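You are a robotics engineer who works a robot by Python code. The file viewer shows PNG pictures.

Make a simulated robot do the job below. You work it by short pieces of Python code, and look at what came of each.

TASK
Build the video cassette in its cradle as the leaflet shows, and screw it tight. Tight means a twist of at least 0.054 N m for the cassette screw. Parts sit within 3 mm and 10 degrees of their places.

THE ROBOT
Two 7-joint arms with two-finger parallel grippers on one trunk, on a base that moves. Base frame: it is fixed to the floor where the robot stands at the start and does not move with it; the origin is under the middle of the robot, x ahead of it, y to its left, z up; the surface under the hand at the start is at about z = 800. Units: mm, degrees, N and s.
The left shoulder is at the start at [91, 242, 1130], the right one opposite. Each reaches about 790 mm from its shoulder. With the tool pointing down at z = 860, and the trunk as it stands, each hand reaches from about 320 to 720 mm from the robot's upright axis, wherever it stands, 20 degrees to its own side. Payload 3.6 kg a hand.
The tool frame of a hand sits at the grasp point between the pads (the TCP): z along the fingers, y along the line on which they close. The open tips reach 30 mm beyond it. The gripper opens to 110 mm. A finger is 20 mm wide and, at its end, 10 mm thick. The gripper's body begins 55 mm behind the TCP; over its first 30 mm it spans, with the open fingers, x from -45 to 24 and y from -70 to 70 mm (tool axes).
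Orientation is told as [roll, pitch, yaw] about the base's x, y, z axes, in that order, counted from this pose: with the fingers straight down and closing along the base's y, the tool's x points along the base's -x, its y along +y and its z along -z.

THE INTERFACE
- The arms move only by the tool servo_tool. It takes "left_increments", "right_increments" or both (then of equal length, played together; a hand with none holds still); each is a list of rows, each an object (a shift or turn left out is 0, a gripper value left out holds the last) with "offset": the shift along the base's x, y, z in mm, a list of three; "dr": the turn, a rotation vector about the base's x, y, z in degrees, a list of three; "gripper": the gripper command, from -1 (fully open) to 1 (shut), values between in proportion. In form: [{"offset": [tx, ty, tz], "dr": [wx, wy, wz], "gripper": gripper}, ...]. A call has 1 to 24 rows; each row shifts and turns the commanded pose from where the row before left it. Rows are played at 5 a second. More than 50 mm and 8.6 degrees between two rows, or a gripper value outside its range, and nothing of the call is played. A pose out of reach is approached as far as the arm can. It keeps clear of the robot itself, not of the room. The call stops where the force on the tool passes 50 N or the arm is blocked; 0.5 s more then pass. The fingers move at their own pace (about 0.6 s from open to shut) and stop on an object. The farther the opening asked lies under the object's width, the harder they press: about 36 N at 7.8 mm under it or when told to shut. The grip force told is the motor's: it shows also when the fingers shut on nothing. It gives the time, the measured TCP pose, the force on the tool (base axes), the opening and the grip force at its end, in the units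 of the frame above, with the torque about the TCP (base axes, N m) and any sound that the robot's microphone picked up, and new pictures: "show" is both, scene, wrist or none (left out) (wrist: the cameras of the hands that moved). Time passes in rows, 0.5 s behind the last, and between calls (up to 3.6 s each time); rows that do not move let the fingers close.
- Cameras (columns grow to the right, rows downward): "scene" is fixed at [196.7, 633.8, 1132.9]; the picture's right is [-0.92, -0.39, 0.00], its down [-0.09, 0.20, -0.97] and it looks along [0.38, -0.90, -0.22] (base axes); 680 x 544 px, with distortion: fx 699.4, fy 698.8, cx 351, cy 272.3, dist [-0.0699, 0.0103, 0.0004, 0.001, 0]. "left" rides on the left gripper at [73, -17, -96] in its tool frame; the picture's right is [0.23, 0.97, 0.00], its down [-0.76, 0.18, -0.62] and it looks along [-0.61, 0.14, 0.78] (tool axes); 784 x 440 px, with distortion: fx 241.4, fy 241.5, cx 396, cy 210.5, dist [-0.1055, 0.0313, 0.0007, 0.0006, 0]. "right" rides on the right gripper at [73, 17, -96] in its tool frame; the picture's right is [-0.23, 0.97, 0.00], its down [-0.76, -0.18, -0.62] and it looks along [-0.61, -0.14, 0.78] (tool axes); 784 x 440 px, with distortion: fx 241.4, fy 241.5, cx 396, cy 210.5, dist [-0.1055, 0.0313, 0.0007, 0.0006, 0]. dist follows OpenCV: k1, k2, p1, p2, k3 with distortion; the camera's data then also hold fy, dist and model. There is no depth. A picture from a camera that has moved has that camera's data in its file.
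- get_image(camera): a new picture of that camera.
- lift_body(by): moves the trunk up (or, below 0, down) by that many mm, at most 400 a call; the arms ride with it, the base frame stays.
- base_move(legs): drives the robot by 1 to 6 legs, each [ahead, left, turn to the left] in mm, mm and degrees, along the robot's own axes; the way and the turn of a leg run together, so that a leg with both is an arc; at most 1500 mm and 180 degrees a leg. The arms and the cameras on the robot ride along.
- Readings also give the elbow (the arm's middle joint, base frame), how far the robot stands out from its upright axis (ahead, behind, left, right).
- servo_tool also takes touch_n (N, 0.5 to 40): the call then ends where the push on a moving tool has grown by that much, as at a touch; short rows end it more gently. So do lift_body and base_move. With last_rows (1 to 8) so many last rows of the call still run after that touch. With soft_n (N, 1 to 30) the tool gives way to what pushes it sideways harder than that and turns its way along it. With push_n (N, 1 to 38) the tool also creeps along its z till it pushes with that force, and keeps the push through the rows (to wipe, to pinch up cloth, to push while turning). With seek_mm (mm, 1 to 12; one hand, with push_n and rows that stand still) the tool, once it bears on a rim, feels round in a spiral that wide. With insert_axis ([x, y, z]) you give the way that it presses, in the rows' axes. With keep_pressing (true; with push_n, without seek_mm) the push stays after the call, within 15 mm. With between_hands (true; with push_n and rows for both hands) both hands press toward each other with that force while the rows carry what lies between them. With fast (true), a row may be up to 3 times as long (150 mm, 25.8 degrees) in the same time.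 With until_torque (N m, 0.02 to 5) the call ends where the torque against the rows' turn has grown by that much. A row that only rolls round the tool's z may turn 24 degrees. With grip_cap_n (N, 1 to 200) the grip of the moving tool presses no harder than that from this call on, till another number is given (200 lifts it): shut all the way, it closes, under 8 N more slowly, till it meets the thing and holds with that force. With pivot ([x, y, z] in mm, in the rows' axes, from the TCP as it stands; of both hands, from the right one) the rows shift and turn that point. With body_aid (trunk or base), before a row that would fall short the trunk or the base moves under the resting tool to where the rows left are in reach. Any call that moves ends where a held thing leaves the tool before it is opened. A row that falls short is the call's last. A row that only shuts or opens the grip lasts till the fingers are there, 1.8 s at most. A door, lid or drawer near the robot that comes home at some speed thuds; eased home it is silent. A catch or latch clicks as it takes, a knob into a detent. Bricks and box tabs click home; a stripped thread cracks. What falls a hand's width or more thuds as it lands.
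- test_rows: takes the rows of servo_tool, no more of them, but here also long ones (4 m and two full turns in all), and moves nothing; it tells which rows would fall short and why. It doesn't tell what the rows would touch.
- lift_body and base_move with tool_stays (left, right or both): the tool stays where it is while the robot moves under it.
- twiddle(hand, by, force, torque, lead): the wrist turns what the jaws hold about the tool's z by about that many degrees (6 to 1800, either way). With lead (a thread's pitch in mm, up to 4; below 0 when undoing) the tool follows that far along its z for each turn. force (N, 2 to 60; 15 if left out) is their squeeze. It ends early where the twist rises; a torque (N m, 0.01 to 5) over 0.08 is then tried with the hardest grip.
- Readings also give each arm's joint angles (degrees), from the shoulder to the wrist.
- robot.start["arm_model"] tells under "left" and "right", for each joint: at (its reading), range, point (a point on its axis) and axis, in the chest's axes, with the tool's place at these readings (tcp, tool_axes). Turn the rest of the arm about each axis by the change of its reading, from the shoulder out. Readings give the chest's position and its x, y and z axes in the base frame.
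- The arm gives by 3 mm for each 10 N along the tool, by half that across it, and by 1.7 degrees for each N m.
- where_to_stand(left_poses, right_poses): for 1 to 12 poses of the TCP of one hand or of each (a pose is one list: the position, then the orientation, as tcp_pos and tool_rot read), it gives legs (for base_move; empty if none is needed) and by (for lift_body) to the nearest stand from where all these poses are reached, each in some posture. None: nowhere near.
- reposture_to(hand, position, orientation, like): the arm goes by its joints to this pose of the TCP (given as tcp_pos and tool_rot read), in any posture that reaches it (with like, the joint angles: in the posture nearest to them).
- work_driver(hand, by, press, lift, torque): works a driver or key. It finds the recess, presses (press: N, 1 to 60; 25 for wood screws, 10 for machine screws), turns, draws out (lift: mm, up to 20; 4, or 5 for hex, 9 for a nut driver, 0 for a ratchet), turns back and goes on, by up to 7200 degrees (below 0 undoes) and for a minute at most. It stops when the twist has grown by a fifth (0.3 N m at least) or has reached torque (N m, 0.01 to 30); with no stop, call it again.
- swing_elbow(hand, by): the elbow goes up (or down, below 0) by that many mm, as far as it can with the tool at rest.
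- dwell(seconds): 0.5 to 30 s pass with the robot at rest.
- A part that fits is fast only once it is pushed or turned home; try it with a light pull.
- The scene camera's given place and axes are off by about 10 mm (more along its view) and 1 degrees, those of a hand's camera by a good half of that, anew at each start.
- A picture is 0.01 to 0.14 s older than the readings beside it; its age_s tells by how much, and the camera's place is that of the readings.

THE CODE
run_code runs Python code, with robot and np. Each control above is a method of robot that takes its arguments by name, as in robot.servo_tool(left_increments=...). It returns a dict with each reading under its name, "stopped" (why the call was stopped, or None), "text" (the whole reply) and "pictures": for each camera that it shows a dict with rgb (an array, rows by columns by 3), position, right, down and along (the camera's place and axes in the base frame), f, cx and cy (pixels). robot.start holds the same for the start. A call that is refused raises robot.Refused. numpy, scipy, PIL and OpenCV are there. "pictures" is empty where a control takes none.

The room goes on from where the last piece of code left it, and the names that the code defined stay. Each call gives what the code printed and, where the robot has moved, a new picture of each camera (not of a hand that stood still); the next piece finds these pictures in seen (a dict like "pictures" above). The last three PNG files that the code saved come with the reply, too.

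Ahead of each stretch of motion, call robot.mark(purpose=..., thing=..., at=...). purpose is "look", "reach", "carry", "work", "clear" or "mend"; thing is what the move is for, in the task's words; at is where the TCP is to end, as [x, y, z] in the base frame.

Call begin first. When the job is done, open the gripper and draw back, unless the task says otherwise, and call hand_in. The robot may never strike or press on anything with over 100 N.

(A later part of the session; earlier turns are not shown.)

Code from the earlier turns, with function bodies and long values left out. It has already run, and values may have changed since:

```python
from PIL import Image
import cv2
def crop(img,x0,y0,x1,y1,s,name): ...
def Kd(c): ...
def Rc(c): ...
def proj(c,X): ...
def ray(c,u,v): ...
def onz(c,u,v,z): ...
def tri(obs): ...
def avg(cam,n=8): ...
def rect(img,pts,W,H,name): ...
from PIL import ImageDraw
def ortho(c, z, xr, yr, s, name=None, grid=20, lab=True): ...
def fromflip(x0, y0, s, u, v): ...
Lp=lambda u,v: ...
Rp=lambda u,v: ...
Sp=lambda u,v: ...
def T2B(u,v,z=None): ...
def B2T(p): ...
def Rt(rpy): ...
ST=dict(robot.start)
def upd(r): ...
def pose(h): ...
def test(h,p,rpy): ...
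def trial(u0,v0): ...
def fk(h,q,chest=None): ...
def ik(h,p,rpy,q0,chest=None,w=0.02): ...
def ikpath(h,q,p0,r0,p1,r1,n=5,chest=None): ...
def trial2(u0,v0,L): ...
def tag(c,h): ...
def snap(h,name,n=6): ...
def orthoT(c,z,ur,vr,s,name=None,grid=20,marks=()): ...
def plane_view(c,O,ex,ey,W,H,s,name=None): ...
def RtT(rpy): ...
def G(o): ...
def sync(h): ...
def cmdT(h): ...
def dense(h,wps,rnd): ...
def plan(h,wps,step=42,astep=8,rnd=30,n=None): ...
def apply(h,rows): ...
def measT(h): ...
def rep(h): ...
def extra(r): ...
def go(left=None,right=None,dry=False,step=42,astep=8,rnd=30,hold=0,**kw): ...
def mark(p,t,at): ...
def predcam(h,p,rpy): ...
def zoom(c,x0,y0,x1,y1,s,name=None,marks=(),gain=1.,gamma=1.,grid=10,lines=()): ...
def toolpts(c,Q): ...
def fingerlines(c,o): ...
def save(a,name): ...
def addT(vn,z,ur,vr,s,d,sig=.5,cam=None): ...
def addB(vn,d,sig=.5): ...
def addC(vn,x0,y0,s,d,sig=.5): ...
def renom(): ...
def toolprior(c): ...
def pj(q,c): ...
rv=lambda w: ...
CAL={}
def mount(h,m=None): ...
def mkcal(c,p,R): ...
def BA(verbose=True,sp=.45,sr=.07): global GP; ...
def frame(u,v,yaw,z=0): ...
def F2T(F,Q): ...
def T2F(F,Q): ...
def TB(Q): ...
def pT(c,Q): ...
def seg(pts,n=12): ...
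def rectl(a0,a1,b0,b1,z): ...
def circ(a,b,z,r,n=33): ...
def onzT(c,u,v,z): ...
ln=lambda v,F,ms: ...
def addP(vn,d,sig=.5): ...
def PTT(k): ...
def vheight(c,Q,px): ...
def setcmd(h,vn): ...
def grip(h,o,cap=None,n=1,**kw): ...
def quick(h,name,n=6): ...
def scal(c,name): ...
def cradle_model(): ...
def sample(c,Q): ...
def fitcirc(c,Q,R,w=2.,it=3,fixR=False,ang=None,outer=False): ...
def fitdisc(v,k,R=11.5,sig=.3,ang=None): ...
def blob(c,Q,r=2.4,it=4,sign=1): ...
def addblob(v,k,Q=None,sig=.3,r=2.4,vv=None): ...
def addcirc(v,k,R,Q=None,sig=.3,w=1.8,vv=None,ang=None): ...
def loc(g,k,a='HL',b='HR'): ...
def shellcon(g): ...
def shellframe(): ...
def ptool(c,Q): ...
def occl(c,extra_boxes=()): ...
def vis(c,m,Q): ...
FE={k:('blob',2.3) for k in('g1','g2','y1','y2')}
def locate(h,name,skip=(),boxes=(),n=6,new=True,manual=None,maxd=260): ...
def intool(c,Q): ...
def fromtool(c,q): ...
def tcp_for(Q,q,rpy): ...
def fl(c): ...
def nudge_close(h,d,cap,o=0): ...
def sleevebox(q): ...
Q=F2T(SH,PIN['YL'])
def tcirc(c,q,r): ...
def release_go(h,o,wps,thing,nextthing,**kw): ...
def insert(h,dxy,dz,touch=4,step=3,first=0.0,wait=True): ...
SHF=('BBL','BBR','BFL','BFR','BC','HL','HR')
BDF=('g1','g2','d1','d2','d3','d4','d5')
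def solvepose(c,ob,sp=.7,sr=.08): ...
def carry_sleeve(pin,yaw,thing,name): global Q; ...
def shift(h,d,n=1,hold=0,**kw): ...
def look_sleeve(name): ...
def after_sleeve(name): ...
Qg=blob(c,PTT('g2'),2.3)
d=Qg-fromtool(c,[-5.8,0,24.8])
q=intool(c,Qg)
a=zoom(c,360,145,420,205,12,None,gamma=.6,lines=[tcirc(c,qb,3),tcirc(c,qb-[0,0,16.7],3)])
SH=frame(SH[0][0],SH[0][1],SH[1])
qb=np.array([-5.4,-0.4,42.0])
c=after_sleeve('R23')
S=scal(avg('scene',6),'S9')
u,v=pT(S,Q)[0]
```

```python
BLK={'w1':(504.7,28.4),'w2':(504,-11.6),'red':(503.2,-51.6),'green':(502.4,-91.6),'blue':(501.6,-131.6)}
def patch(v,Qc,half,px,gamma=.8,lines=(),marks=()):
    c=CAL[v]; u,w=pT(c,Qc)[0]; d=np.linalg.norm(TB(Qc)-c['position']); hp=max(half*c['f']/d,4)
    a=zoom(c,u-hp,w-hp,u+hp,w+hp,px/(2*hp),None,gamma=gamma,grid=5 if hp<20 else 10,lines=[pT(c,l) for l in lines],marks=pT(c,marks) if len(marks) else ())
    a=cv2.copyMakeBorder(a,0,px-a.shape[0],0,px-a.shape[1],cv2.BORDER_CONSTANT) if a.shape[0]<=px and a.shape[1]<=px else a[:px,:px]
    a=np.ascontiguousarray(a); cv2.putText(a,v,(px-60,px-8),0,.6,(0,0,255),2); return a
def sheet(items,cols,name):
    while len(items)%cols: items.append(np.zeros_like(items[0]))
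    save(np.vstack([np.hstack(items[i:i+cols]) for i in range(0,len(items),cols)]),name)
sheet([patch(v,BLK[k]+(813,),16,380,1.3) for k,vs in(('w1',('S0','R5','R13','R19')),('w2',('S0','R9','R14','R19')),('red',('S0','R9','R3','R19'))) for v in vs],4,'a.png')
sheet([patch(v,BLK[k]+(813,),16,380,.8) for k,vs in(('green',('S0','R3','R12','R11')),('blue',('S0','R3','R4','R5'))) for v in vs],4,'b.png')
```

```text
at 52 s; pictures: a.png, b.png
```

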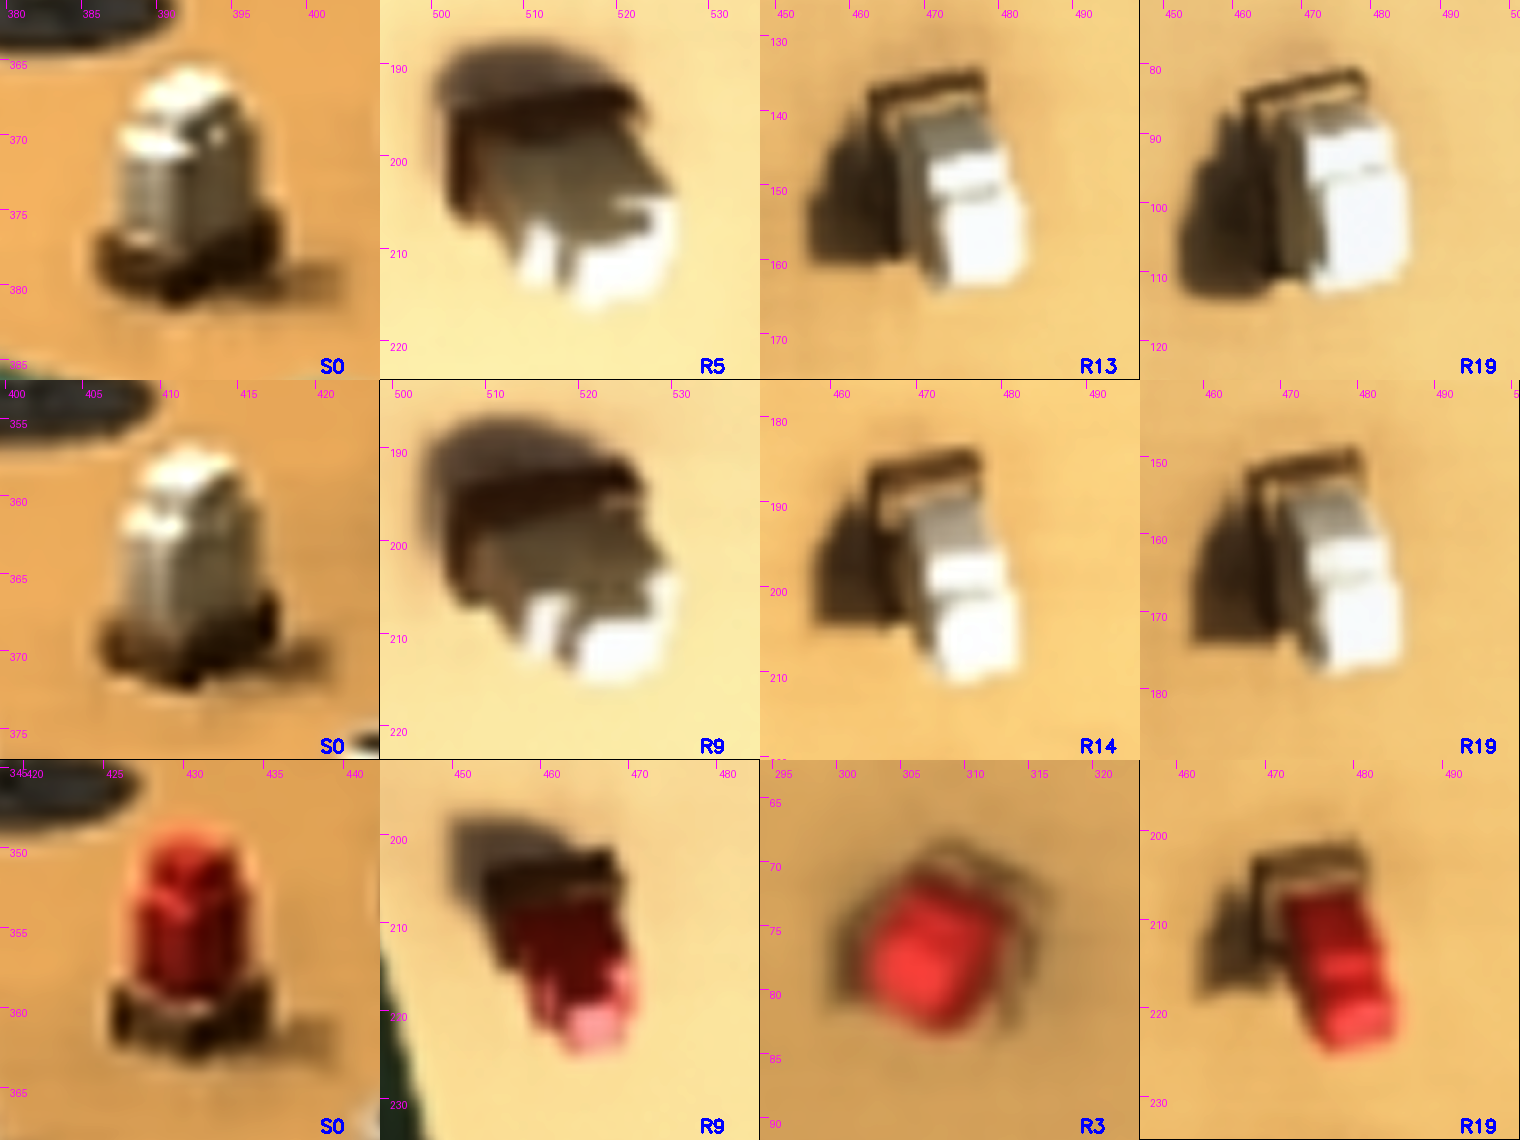

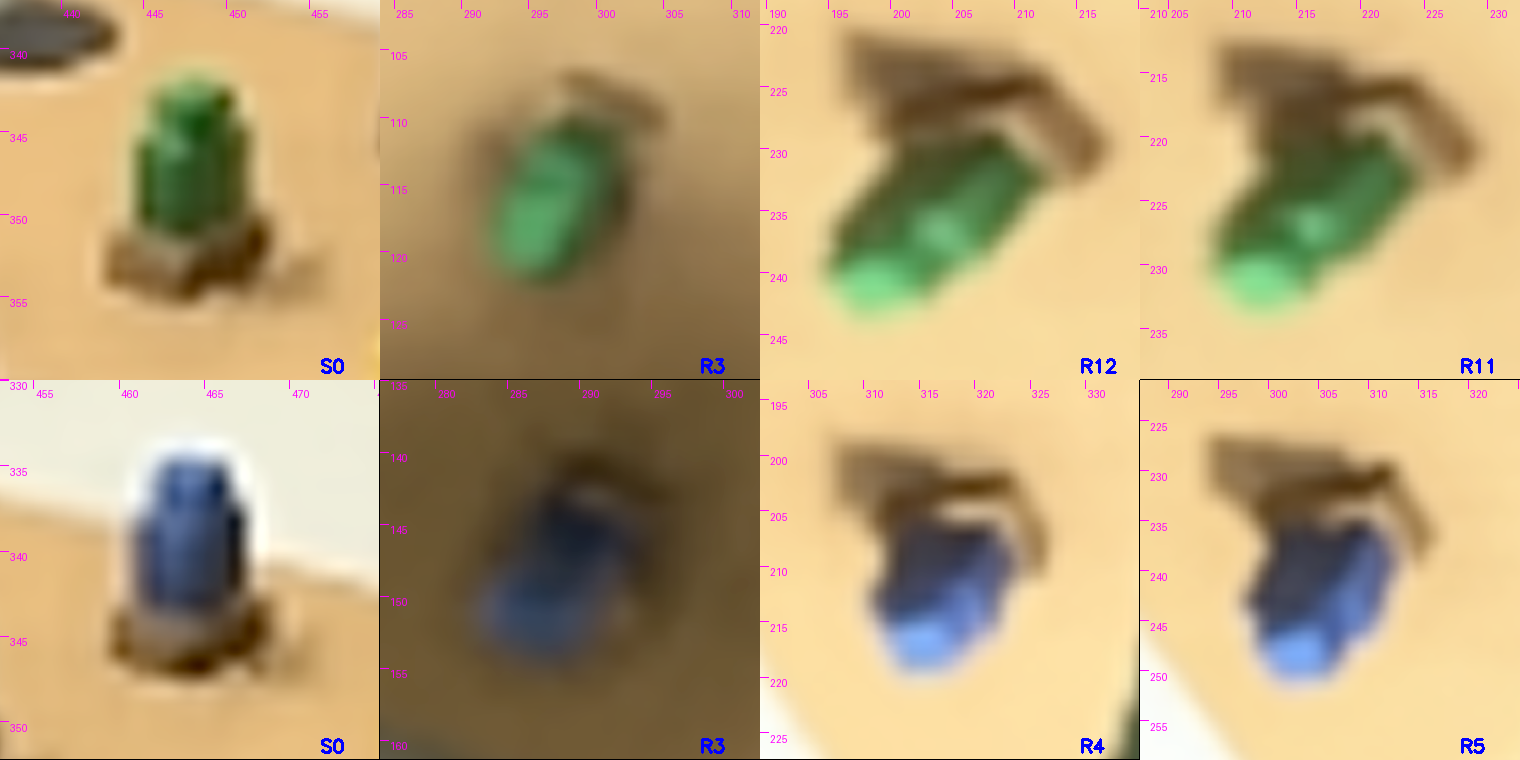

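```python
def unpatch(v,Qc,half,px,a,b):
    c=CAL[v]; u,w=pT(c,Qc)[0]; d=np.linalg.norm(TB(Qc)-c['position']); hp=max(half*c['f']/d,4); s=px/(2*hp)
    return (c,u-hp+a/s,w-hp+b/s)
KN={'w1':dict(S0=(185,92),R5=(240,268),R13=(222,247),R19=(228,233)),'w2':dict(S0=(187,88),R9=(232,270),R14=(218,265),R19=(223,247)),'red':dict(S0=(192,83),R9=(217,270),R3=(153,218),R19=(218,262)),'green':dict(S0=(192,93),R3=(150,235),R12=(113,287),R11=(122,283)),'blue':dict(S0=(188,88),R3=(142,238),R4=(162,260),R5=(163,277))}
TOP={}
for k,d in KN.items():
    X,e=tri([unpatch(v,BLK[k]+(813,),16,380,*ab) for v,ab in d.items()]); TOP[k]=B2T(X); print(k,TOP[k].round(2),np.round(e,1).tolist())
def orthoF(v,F,z,ar,br,s,gamma=.7,grid=5,lines=()):
    c=CAL[v] if isinstance(v,str) else v
    A=ar[1]-(np.arange(int((ar[1]-ar[0])*s))+.5)/s; B=br[1]-(np.arange(int((br[1]-br[0])*s))+.5)/s; Bm,Am=np.meshgrid(B,A)
    o,ok=sample(c,F2T(F,np.stack([Am,Bm,np.full(Am.shape,z)],-1))); o=(np.clip(o/255,0,1)**gamma*255).astype(np.uint8)
    im=Image.fromarray(o); d=ImageDraw.Draw(im,'RGBA')
    for x in np.arange(np.ceil(ar[0]/grid)*grid,ar[1],grid):
        y=(ar[1]-x)*s; d.line([(0,y),(10,y)],fill=(255,0,255,255)); d.text((12,y-5),str(int(x)),fill=(255,0,255,255))
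    for x in np.arange(np.ceil(br[0]/grid)*grid,br[1],grid):
        y=(br[1]-x)*s; d.line([(y,0),(y,10)],fill=(255,0,255,255)); d.text((y-5,12),str(int(x)),fill=(255,0,255,255))
    for l in lines: d.line([((br[1]-p[1])*s,(ar[1]-p[0])*s) for p in l],fill=(255,0,0,160))
    if isinstance(v,str): d.text((im.width-30,im.height-14),v,fill=(0,0,255,255))
    return np.array(im)
sheet([orthoF(v,SH,814.3,(20,52),(-24,24),10) for v in('L7','R11','R12','R7','R16','R22')],3,'a.png')
sheet([orthoF(v,SH,814.3,(-50,-28),(-26,26),9.5) for v in('L7','R11','R12','R7','R21','R23')],3,'b.png')
```

```text
w1 [504.86  28.19 822.08] [[0.3, -0.4], [-0.6, -0.2], [0.3, -0.3], [-0.0, -1.2]]
w2 [504.15 -11.9  821.97] [[0.2, -0.1], [0.2, -0.4], [0.5, -0.4], [0.2, 0.3]]
red [503.21 -51.62 822.31] [[-0.1, 0.1], [-0.1, -0.5], [-0.1, -0.3], [0.5, 0.6]]
green [502.67 -92.03 821.63] [[-0.1, -0.2], [0.4, -0.1], [-0.1, -0.2], [-0.2, -0.3]]
blue [ 501.36 -131.15  822.3 ] [[0.2, -0.2], [0.2, -0.1], [0.3, 0.1], [-0.2, -0.3]]
at 52 s; pictures: a.png, b.png
```

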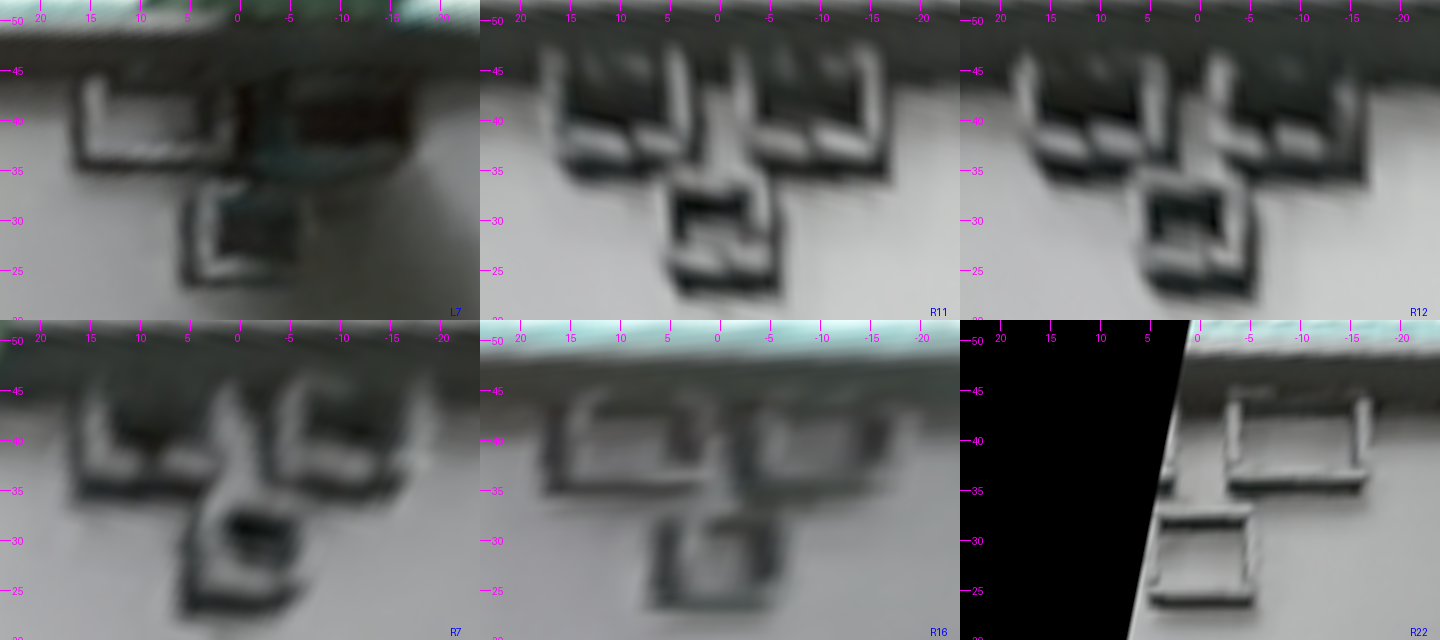

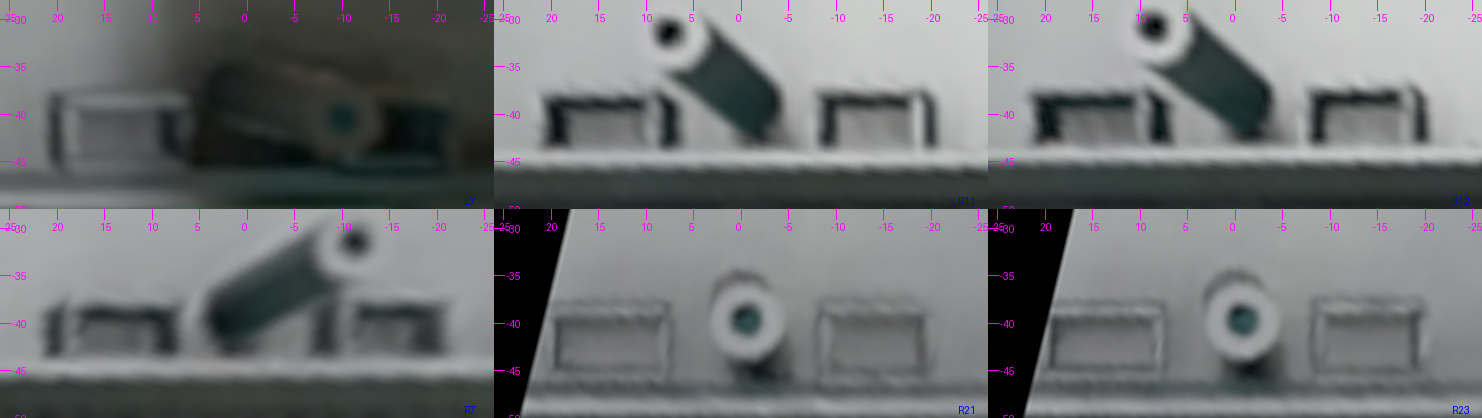

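```python
PK={'wL':(39.65,9.55,7.5,12.7),'wR':(39.65,-9.55,7.5,12.7),'red':(28.35,0,7.7,9.3),'green':(-41.7,13.6,6.4,11.8),'blue':(-41.7,-13.6,6.4,10.8)}
pkl=lambda z=816.3:[rectl(a-h/2,a+h/2,b-w/2,b+w/2,z) for a,b,h,w in PK.values()]
sheet([orthoF(v,SH,816.3,(20,50),(-22,22),11,lines=pkl()) for v in('L7','R11','R8','R15','R21','R23')],3,'a.png')
sheet([orthoF(v,SH,816.3,(-50,-30),(-22,22),11,lines=pkl()) for v in('L7','R11','R8','R21','R22','R23')],3,'b.png')
```

```text
at 52 s; pictures: a.png, b.png
```

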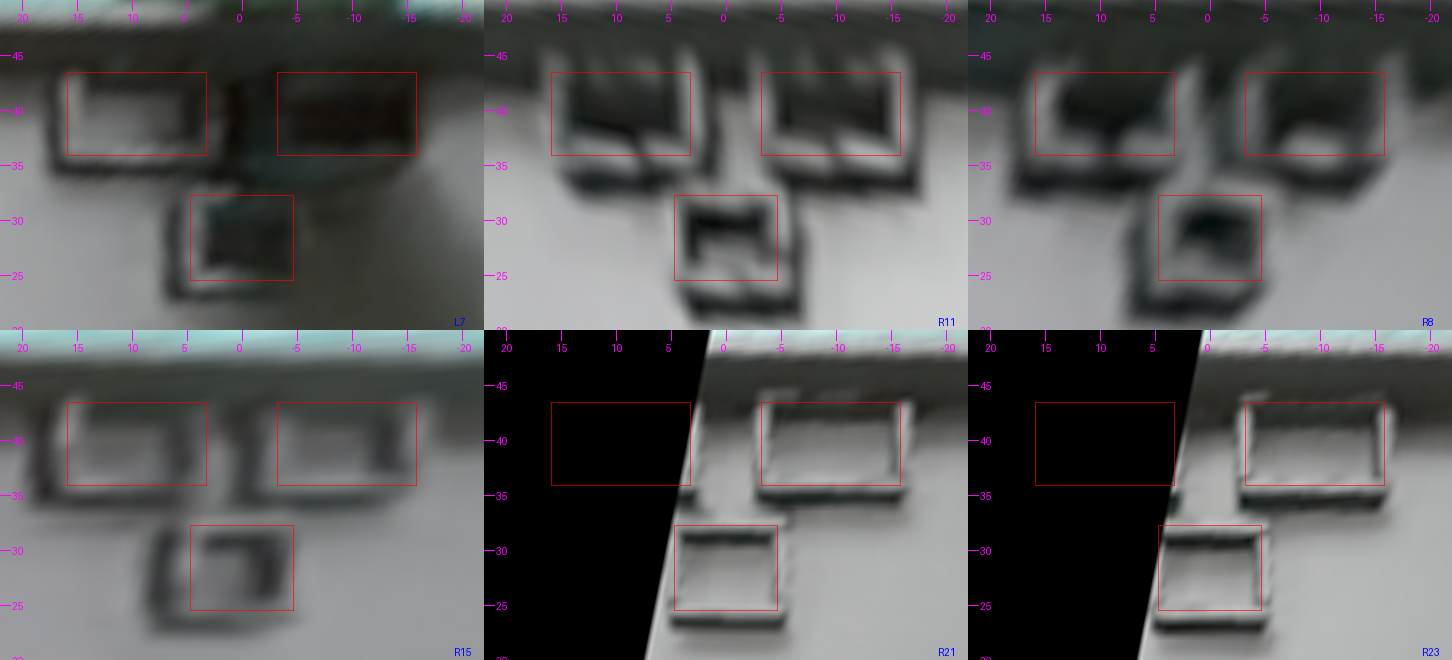

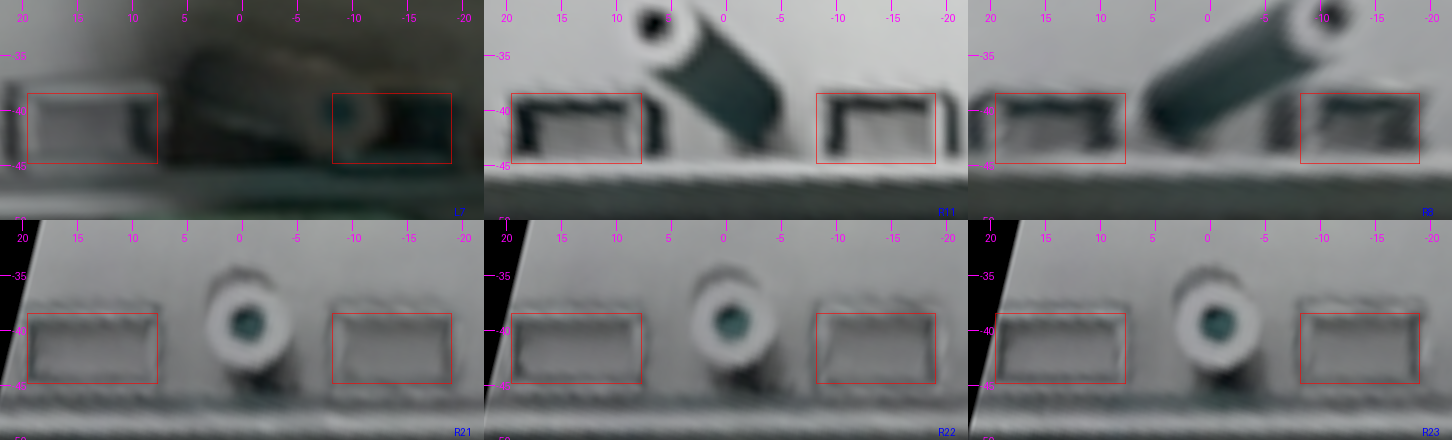

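```python
PK={'wL':(39.7,9.6,7.5,12.7),'wR':(39.7,-9.6,7.5,12.7),'red':(28.2,0,7.7,9.3),'green':(-41.5,13.6,6.4,11.8),'blue':(-41.5,-13.7,6.4,10.8)}
for i,k in enumerate(('w1','w2','red','green','blue')):
    TOP[k]=np.r_[(TOP[k][:2]+[504.7-.77*i,28.4-40*i])/2,822.2]
DIM={'w1':(6,10,6),'w2':(6,10,6),'red':(6,7.4,4.6),'green':(4.4,9,5),'blue':(4.4,8,5)}   # thickness, body length, knob length
def blocklines(k,top):   # in a frame with the long side along the 2nd axis, z up
    t,L,K=DIM[k]; a,b,z=top
    return [rectl(a-t/2,a+t/2,b-K/2,b+K/2,z),rectl(a-t/2,a+t/2,b-L/2,b+L/2,z-4),rectl(a-t/2,a+t/2,b-L/2,b+L/2,z-16.3)]
def blocktool(k,q):
    return [np.c_[q[0]+l[:,1],q[1]+l[:,0],q[2]-l[:,2]] for l in blocklines(k,(0,0,0))]
def reach_block(k,x,prev,name,o=14):
    p,r_=cmdT('right'); tg=tcp_for(TOP[k],[x,0,25.7],(0,0,-91))
    release_go('right',o,[((p[0],p[1],882),),((tg[0],tg[1],882),(0,0,-91),16),(tg,)],prev,{'w1':'white lock','w2':'white lock'}.get(k,k+' block'),rnd=18,hold=1)
    c=locate('right',name,skip=SHF); print(k,'in tool',intool(c,TOP[k]).round(2))
    a=zoom(c,360,140,425,205,11,None,gamma=.7,lines=[pT(c,l) for l in blocklines(k,TOP[k])])
    S=scal(avg('scene',6),'S9'); b=zoom(S,265,360,400,447,715/87,None,gamma=.6); save(np.hstack([a,b[:715]]),'a.png'); return c
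c=reach_block('red',4,'grey sleeve','R24')
```

```text
>> right joints allow a turn about the tool's z of: [210.0, -170.0]
  >> right joints allow a turn about the tool's z of: [230.0, -150.0]
right meas [502.4 -55.7 849.4] [ -0.3   0.2 -90.8] cmd [503.1 -55.6 847.9] [  0.   0. -91.] F [ 0.1 -0.1  0. ] open 16.5 grip 0.1 q [84.2, 45.6, -89.0, 125.2, -139.9, 106.2, -43.0]
R24 pose [502.85 -56.26 848.79] [ -0.32   0.18 -90.75] vs reading [ 0.2   0.05 -0.46] sd [0.12 0.2  0.34] vs cmd [-0.27 -0.65  0.89]
    {'d2': [-0.1, 0.1], 'd3': [0.1, 0.1], 'd4': [0.0, -0.3], 'd5': [0.3, -0.2]}
red in tool [ 4.57  0.42 26.6 ]
at 54 s; pictures: scene, right, a.png
```

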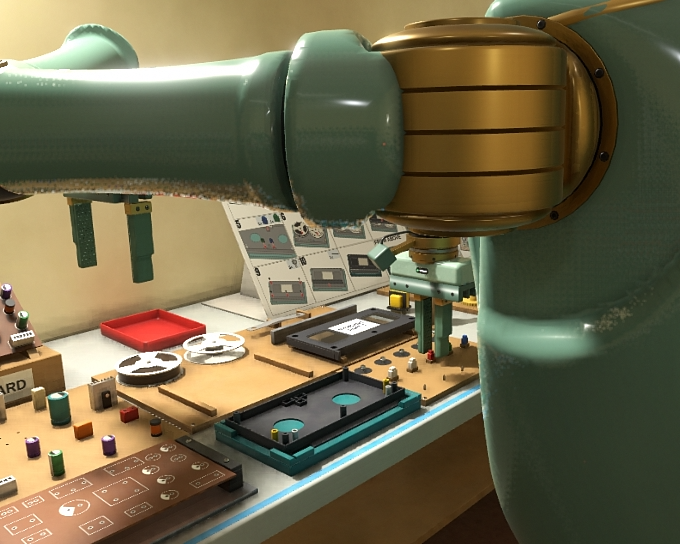

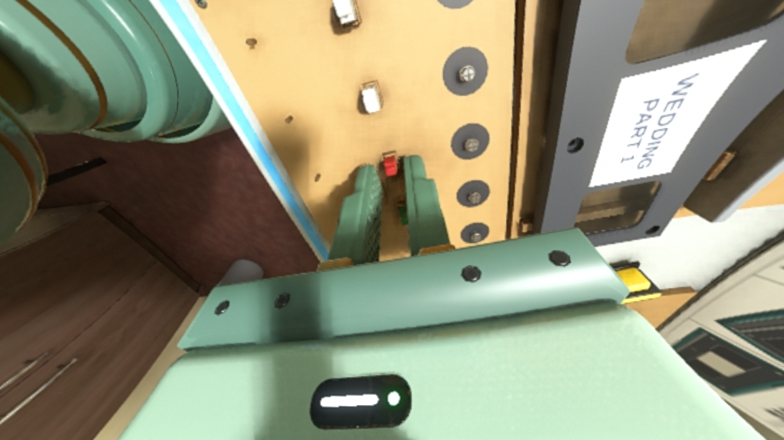

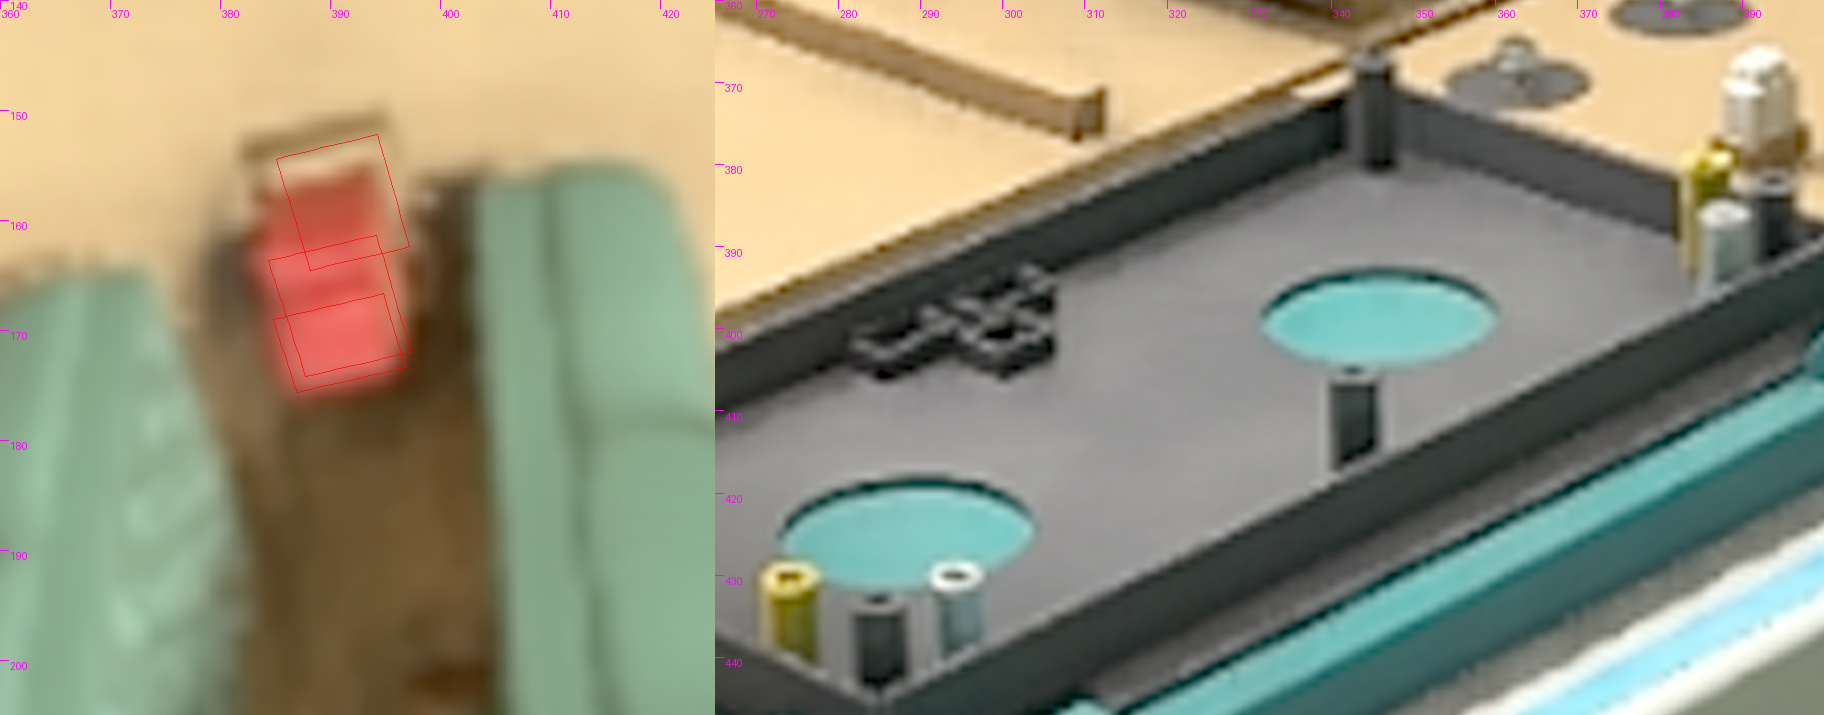

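```python
TOP['red']=TOP['red']+[-.35,-.2,0]; DIM['red']=(6,8,5.6)
def take_block(k,d,name,cap=12):
    global qt
    nudge_close('right',d,cap)
    c=locate('right',name,skip=SHF); qt=intool(c,TOP[k]); print(k,'in tool',qt.round(2)); qt[1]=-.2
    return c
def blockbox(k): return [((qt[0]-5.5,qt[0]+5.5),(-3.5,3.5),(qt[2],qt[2]+17))]
def look_block(k,pk,name,new=True):
    c=locate('right',name,boxes=blockbox(k),skip=BDF,new=new); Qp=F2T(SH,PK[pk][:2]+(816.3,)); qb=qt+[0,0,16.3]
    print('pocket in tool',intool(c,Qp).round(2),'qb',qb.round(2),'move by',(Qp-fromtool(c,qb)).round(2),'yaw',cmdT('right')[1].round(2))
    a=zoom(c,355,125,425,195,11,None,gamma=.6,lines=[ptool(c,l) for l in blocktool(k,qt)]+[(pT(c,F2T(SH,l)),(0,255,255,200)) for l in pkl()])
    S=scal(avg('scene',6),'S9'); u,v=pT(S,Qp)[0]; b=zoom(S,int(u)-22,int(v)-28,int(u)+22,int(v)+16,17.5,None,gamma=.6,marks=pT(S,[fromtool(c,qb)]))
    save(np.hstack([a,b]),'a.png'); return c
def carry_block(k,pk,thing,name):
    p,r_=cmdT('right'); Qp=F2T(SH,PK[pk][:2]+(816.3,)); tg=tcp_for(Qp+[0,0.7,3.5],qt+[0,0,16.3],(0,0,-91)); print(tg)
    mark('carry',thing,tg-[0,0,8])
    go(right=[((p[0],p[1],p[2]+8),),((p[0],p[1],892),(0,0,r_[2])),((tg[0],tg[1],892),(0,0,-91)),(tg,)],step=36,rnd=16,hold=1)
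    return look_block(k,pk,name)
c=take_block('red',[0,0,-0.9],'R25')
if 4<ST['right_opening']<7.5: c=carry_block('red','red','red block','R26')
```

```text
>> right joints allow a turn about the tool's z of: [230.0, -150.0]
right meas [501.8 -57.1 848. ] [ -0.1  -0.2 -90.8] cmd [502.8 -56.3 847.9] [ -0.3   0.2 -90.7] F [ 0.5 -0.3  1.7] open 5.4 grip 12.2 q [84.3, 45.4, -89.3, 125.1, -140.2, 106.3, -42.9]
R25 pose [503.2  -56.14 847.78] [ -0.14  -0.19 -90.75] vs reading [ 0.22  1.09 -0.27] sd [0.12 0.19 0.33] vs cmd [ 0.35  0.12 -0.11]
    {'d2': [-0.1, -0.1], 'd3': [0.0, 0.0], 'd4': [0.1, -0.1], 'd5': [-0.1, -0.1]}
red in tool [ 4.41 -0.36 25.57]
[530.4633157  158.95438904 861.66757311]
  >> right joints allow a turn about the tool's z of: [220.0, -150.0]
right meas [530.7 161.3 859.9] [  0.   -0.3 -91.5] cmd [530.5 159.  861.7] [  0.   0. -91.] F [ 0.1 -0.2 -0.6] open 5.4 grip 12.5 q [87.4, 4.3, -89.3, 94.1, -139.8, 110.6, -34.8]
R26 pose [530.93 160.38 859.76] [ 1.000e-02 -2.500e-01 -9.141e+01] vs reading [ 0.01 -0.32 -0.23] sd [0.23 0.13 0.3 ] vs cmd [ 0.46  1.43 -1.91]
    {'BFL': [0.2, -0.3], 'BC': [0.1, -0.0], 'HL': [-0.4, 0.3]}
pocket in tool [ 2.45 -0.65 43.45] qb [ 4.41 -0.2  41.87] move by [-0.5  -1.95 -1.57] yaw [ 1.000e-02 -2.500e-01 -9.141e+01]
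at 58 s; pictures: scene, right, a.png
```

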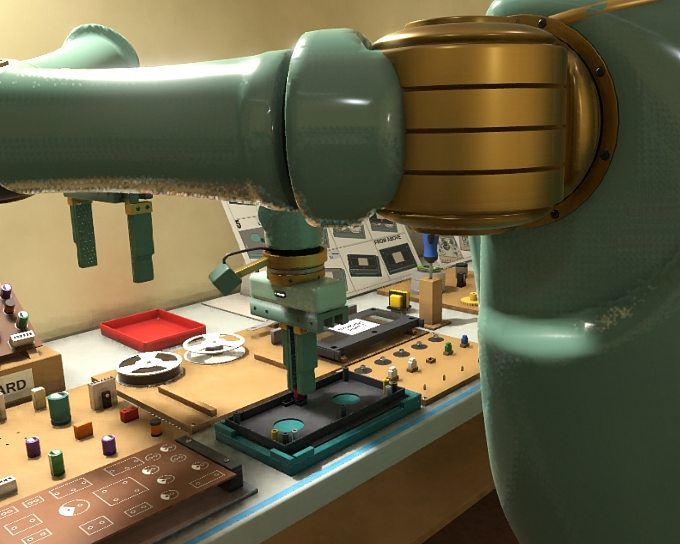

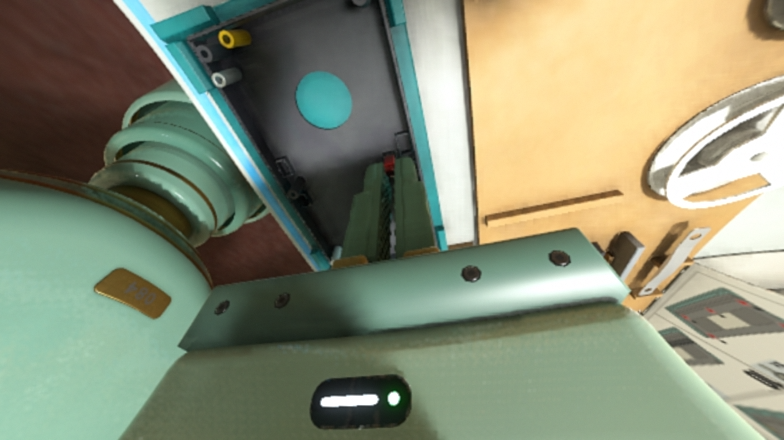

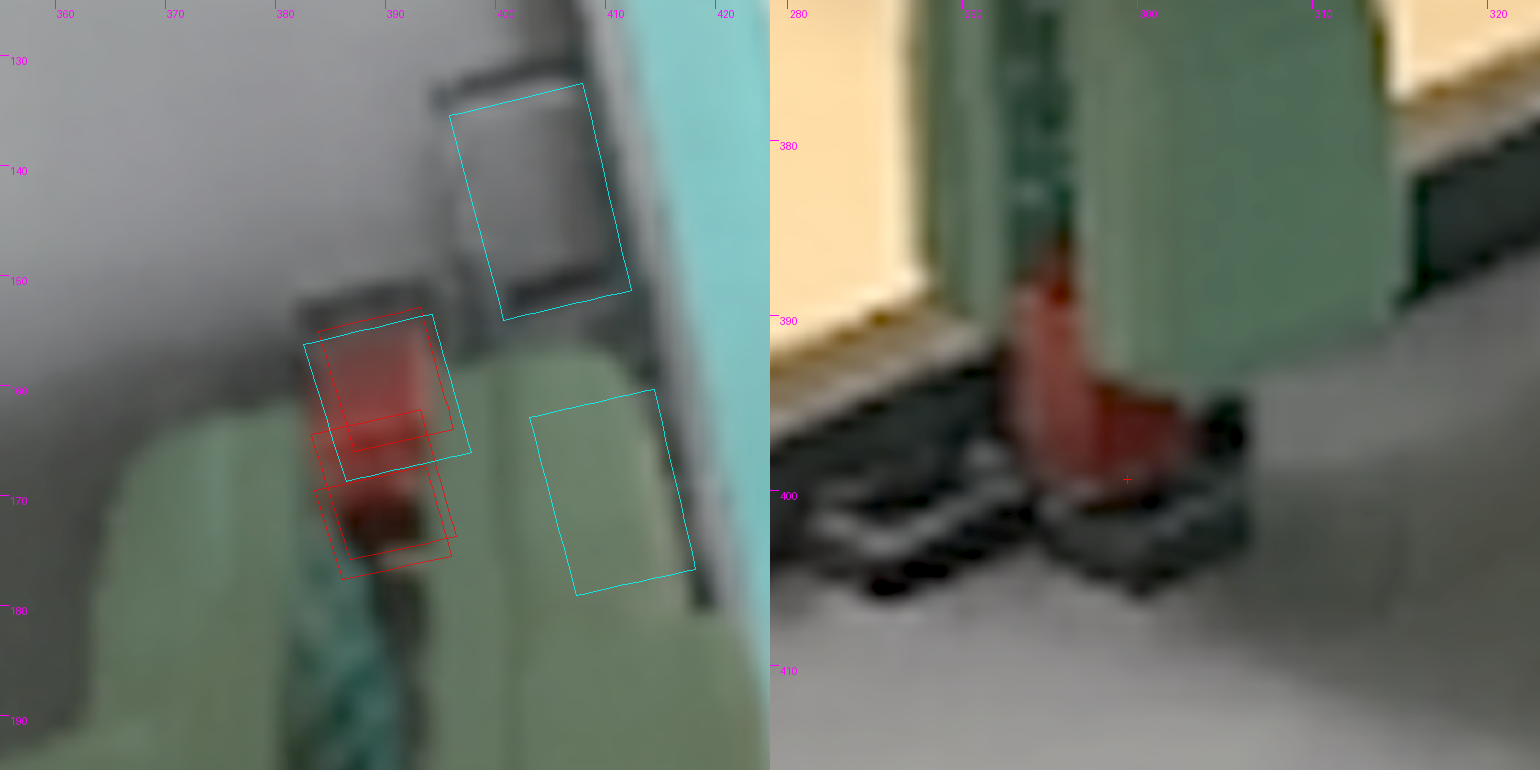

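```python
shift('right',[-0.45,-1.6,-0.3])
c=look_block('red','red','R27')
```

```text
right meas [531.7 158.6 860. ] [  0.   -0.2 -91.5] cmd [530.5 158.8 859.5] [  0.   -0.2 -91.4] F [0.6 0.5 0.3] open 5.4 grip 12.1 q [87.5, 4.6, -89.3, 94.3, -139.7, 110.6, -34.8]
R27 pose [531.34 159.28 860.25] [-6.000e-02 -1.600e-01 -9.139e+01] vs reading [-0.34  0.38  0.13] sd [0.24 0.13 0.3 ] vs cmd [0.86 0.5  0.79]
    {'BFL': [0.1, -0.3], 'BC': [0.2, 0.0], 'HL': [-0.4, 0.5]}
pocket in tool [ 3.48 -1.04 43.94] qb [ 4.41 -0.2  41.87] move by [-0.86 -0.92 -2.07] yaw [-6.000e-02 -1.600e-01 -9.139e+01]
at 58 s; pictures: scene, a.png
```

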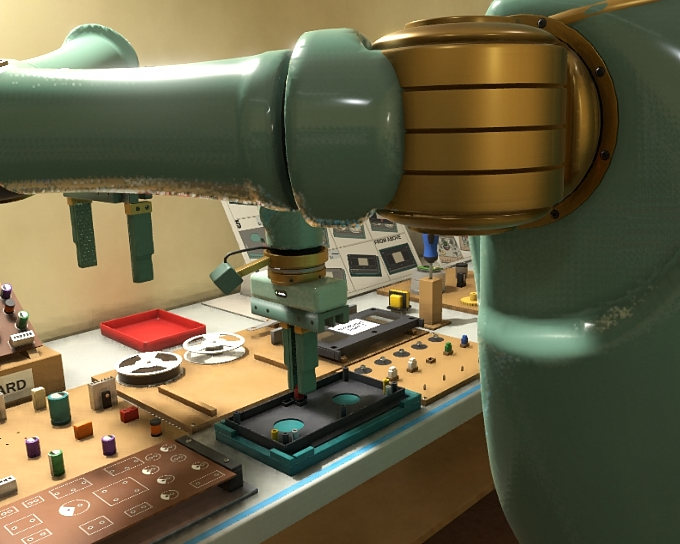

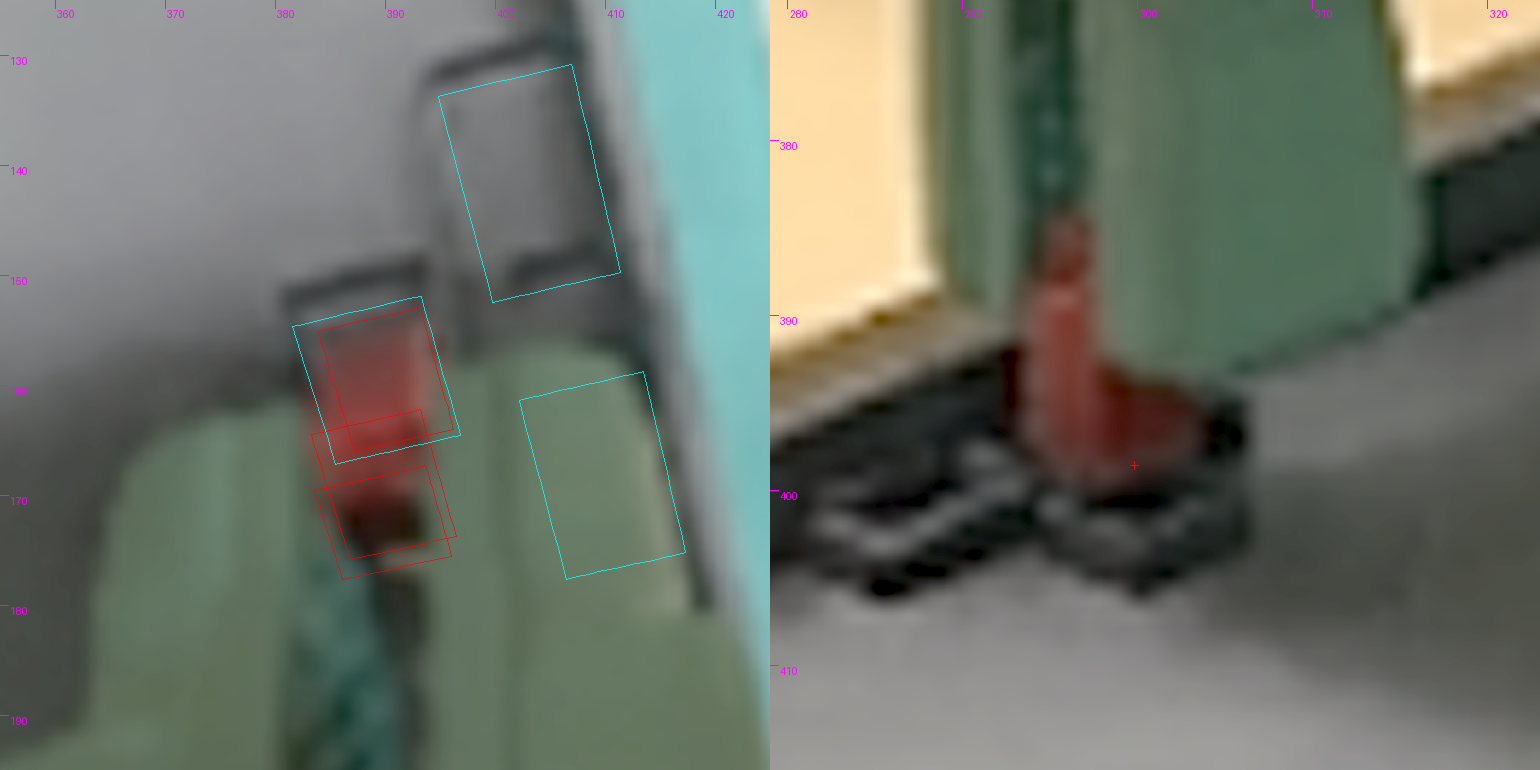

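```python
insert('right',(-0.8,-0.7),6.6,touch=4,first=.6,step=2)
c=look_block('red','red','R28')
```

```text
>> right joints allow a turn about the tool's z of: [220.0, -150.0]
  >> stopped in row 4 (right hand): the force on the tool changed by as much as was asked; the commanded pose now lies on the row's line, as far along as the tool got
STOPPED stopped in row 4 (right hand): the force on the tool changed by as much as was asked; the commanded pose now lies on the row's line, as far along as the tool got
right meas [529.2 158.1 858.5] [  0.   -0.2 -91.5] cmd [530.5 158.6 853.7] [ -0.1  -0.2 -91.4] F [0.3 0.8 2. ] open 5.4 grip 12.6 q [87.2, 4.9, -89.5, 95.1, -139.9, 110.4, -34.2]
R28 pose [528.64 157.78 858.31] [ 1.000e-02 -1.000e-01 -9.151e+01] vs reading [-0.1  -0.18 -0.47] sd [0.24 0.13 0.3 ] vs cmd [-1.9  -0.8   4.65]
    {'BFL': [0.2, -0.1], 'BC': [0.2, -0.1], 'HL': [-0.8, 0.4]}
pocket in tool [ 5.    1.57 42.  ] qb [ 4.41 -0.2  41.87] move by [ 1.78  0.55 -0.13] yaw [ 1.000e-02 -1.000e-01 -9.151e+01]
at 60 s; pictures: scene, right, a.png
```

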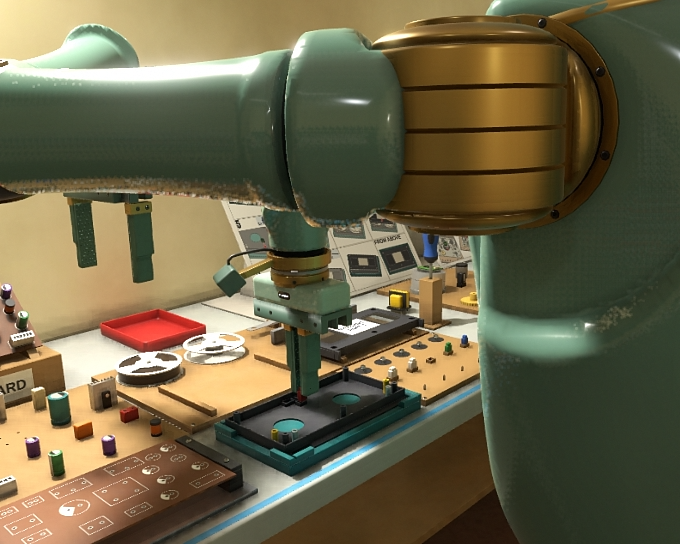

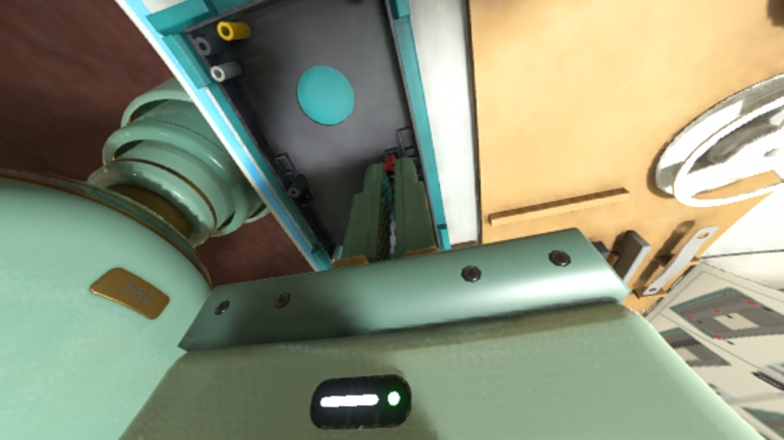

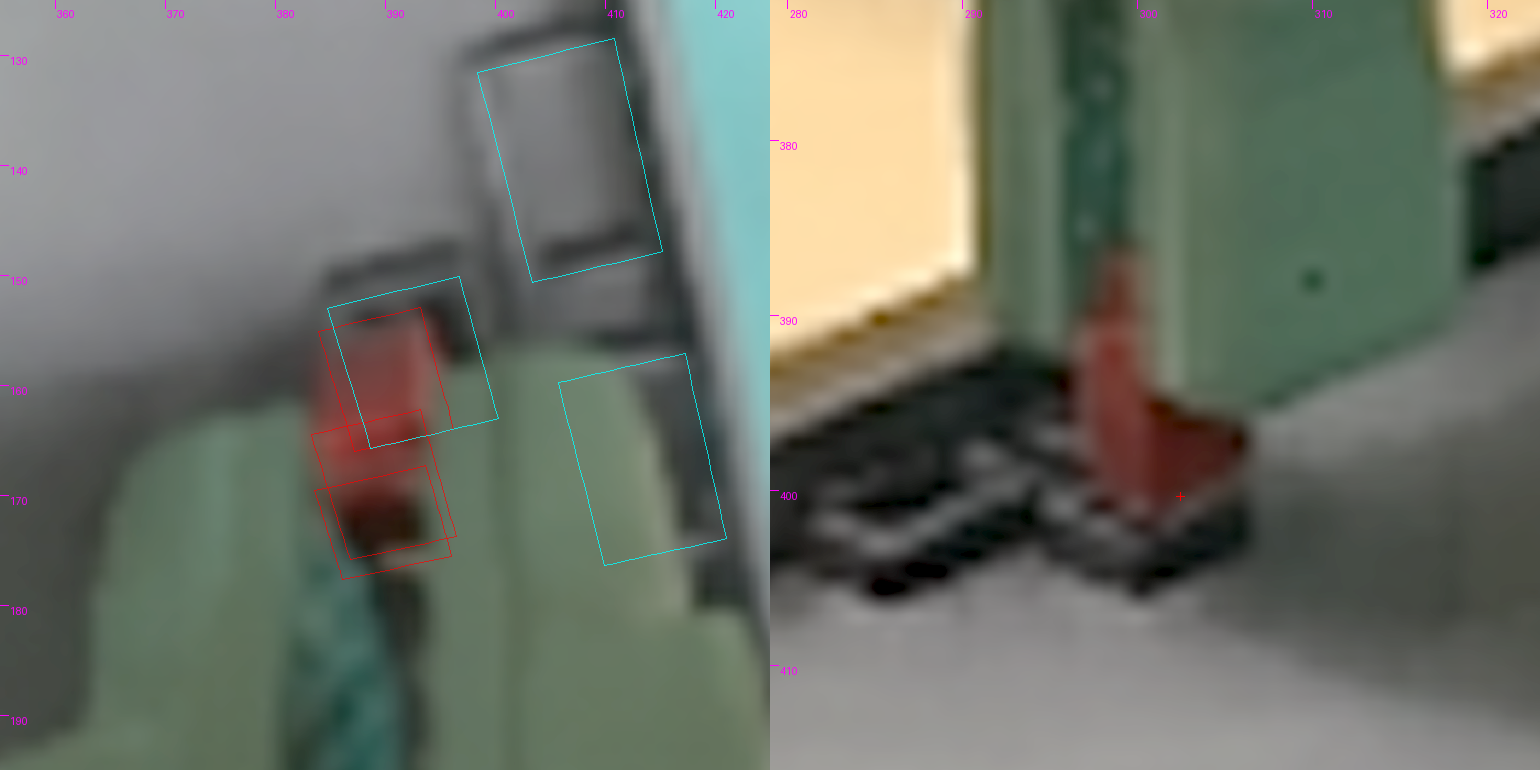

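```python
mark('mend','red block',cmdT('right')[0]+[1.5,.4,-4.6])
shift('right',[1.4,0.4,0.1],n=2)
c=look_block('red','red','R29')
```

```text
right meas [529.4 159.6 858.4] [  0.   -0.3 -91.5] cmd [530.  158.2 858.4] [  0.   -0.1 -91.5] F [ 0.3 -0.   0.5] open 5.4 grip 12.6 q [87.3, 4.7, -89.5, 94.6, -139.8, 110.4, -34.5]
R29 pose [529.7  158.56 858.31] [-3.000e-02 -2.200e-01 -9.142e+01] vs reading [-0.01 -0.46 -0.31] sd [0.23 0.13 0.29] vs cmd [-0.33  0.38 -0.1 ]
    {'BFL': [0.2, -0.2], 'BC': [0.2, -0.1], 'HL': [-0.5, 0.4]}
pocket in tool [ 4.28  0.56 41.99] qb [ 4.41 -0.2  41.87] move by [ 0.75 -0.15 -0.13] yaw [-3.000e-02 -2.200e-01 -9.142e+01]
at 60 s; pictures: scene, a.png
```

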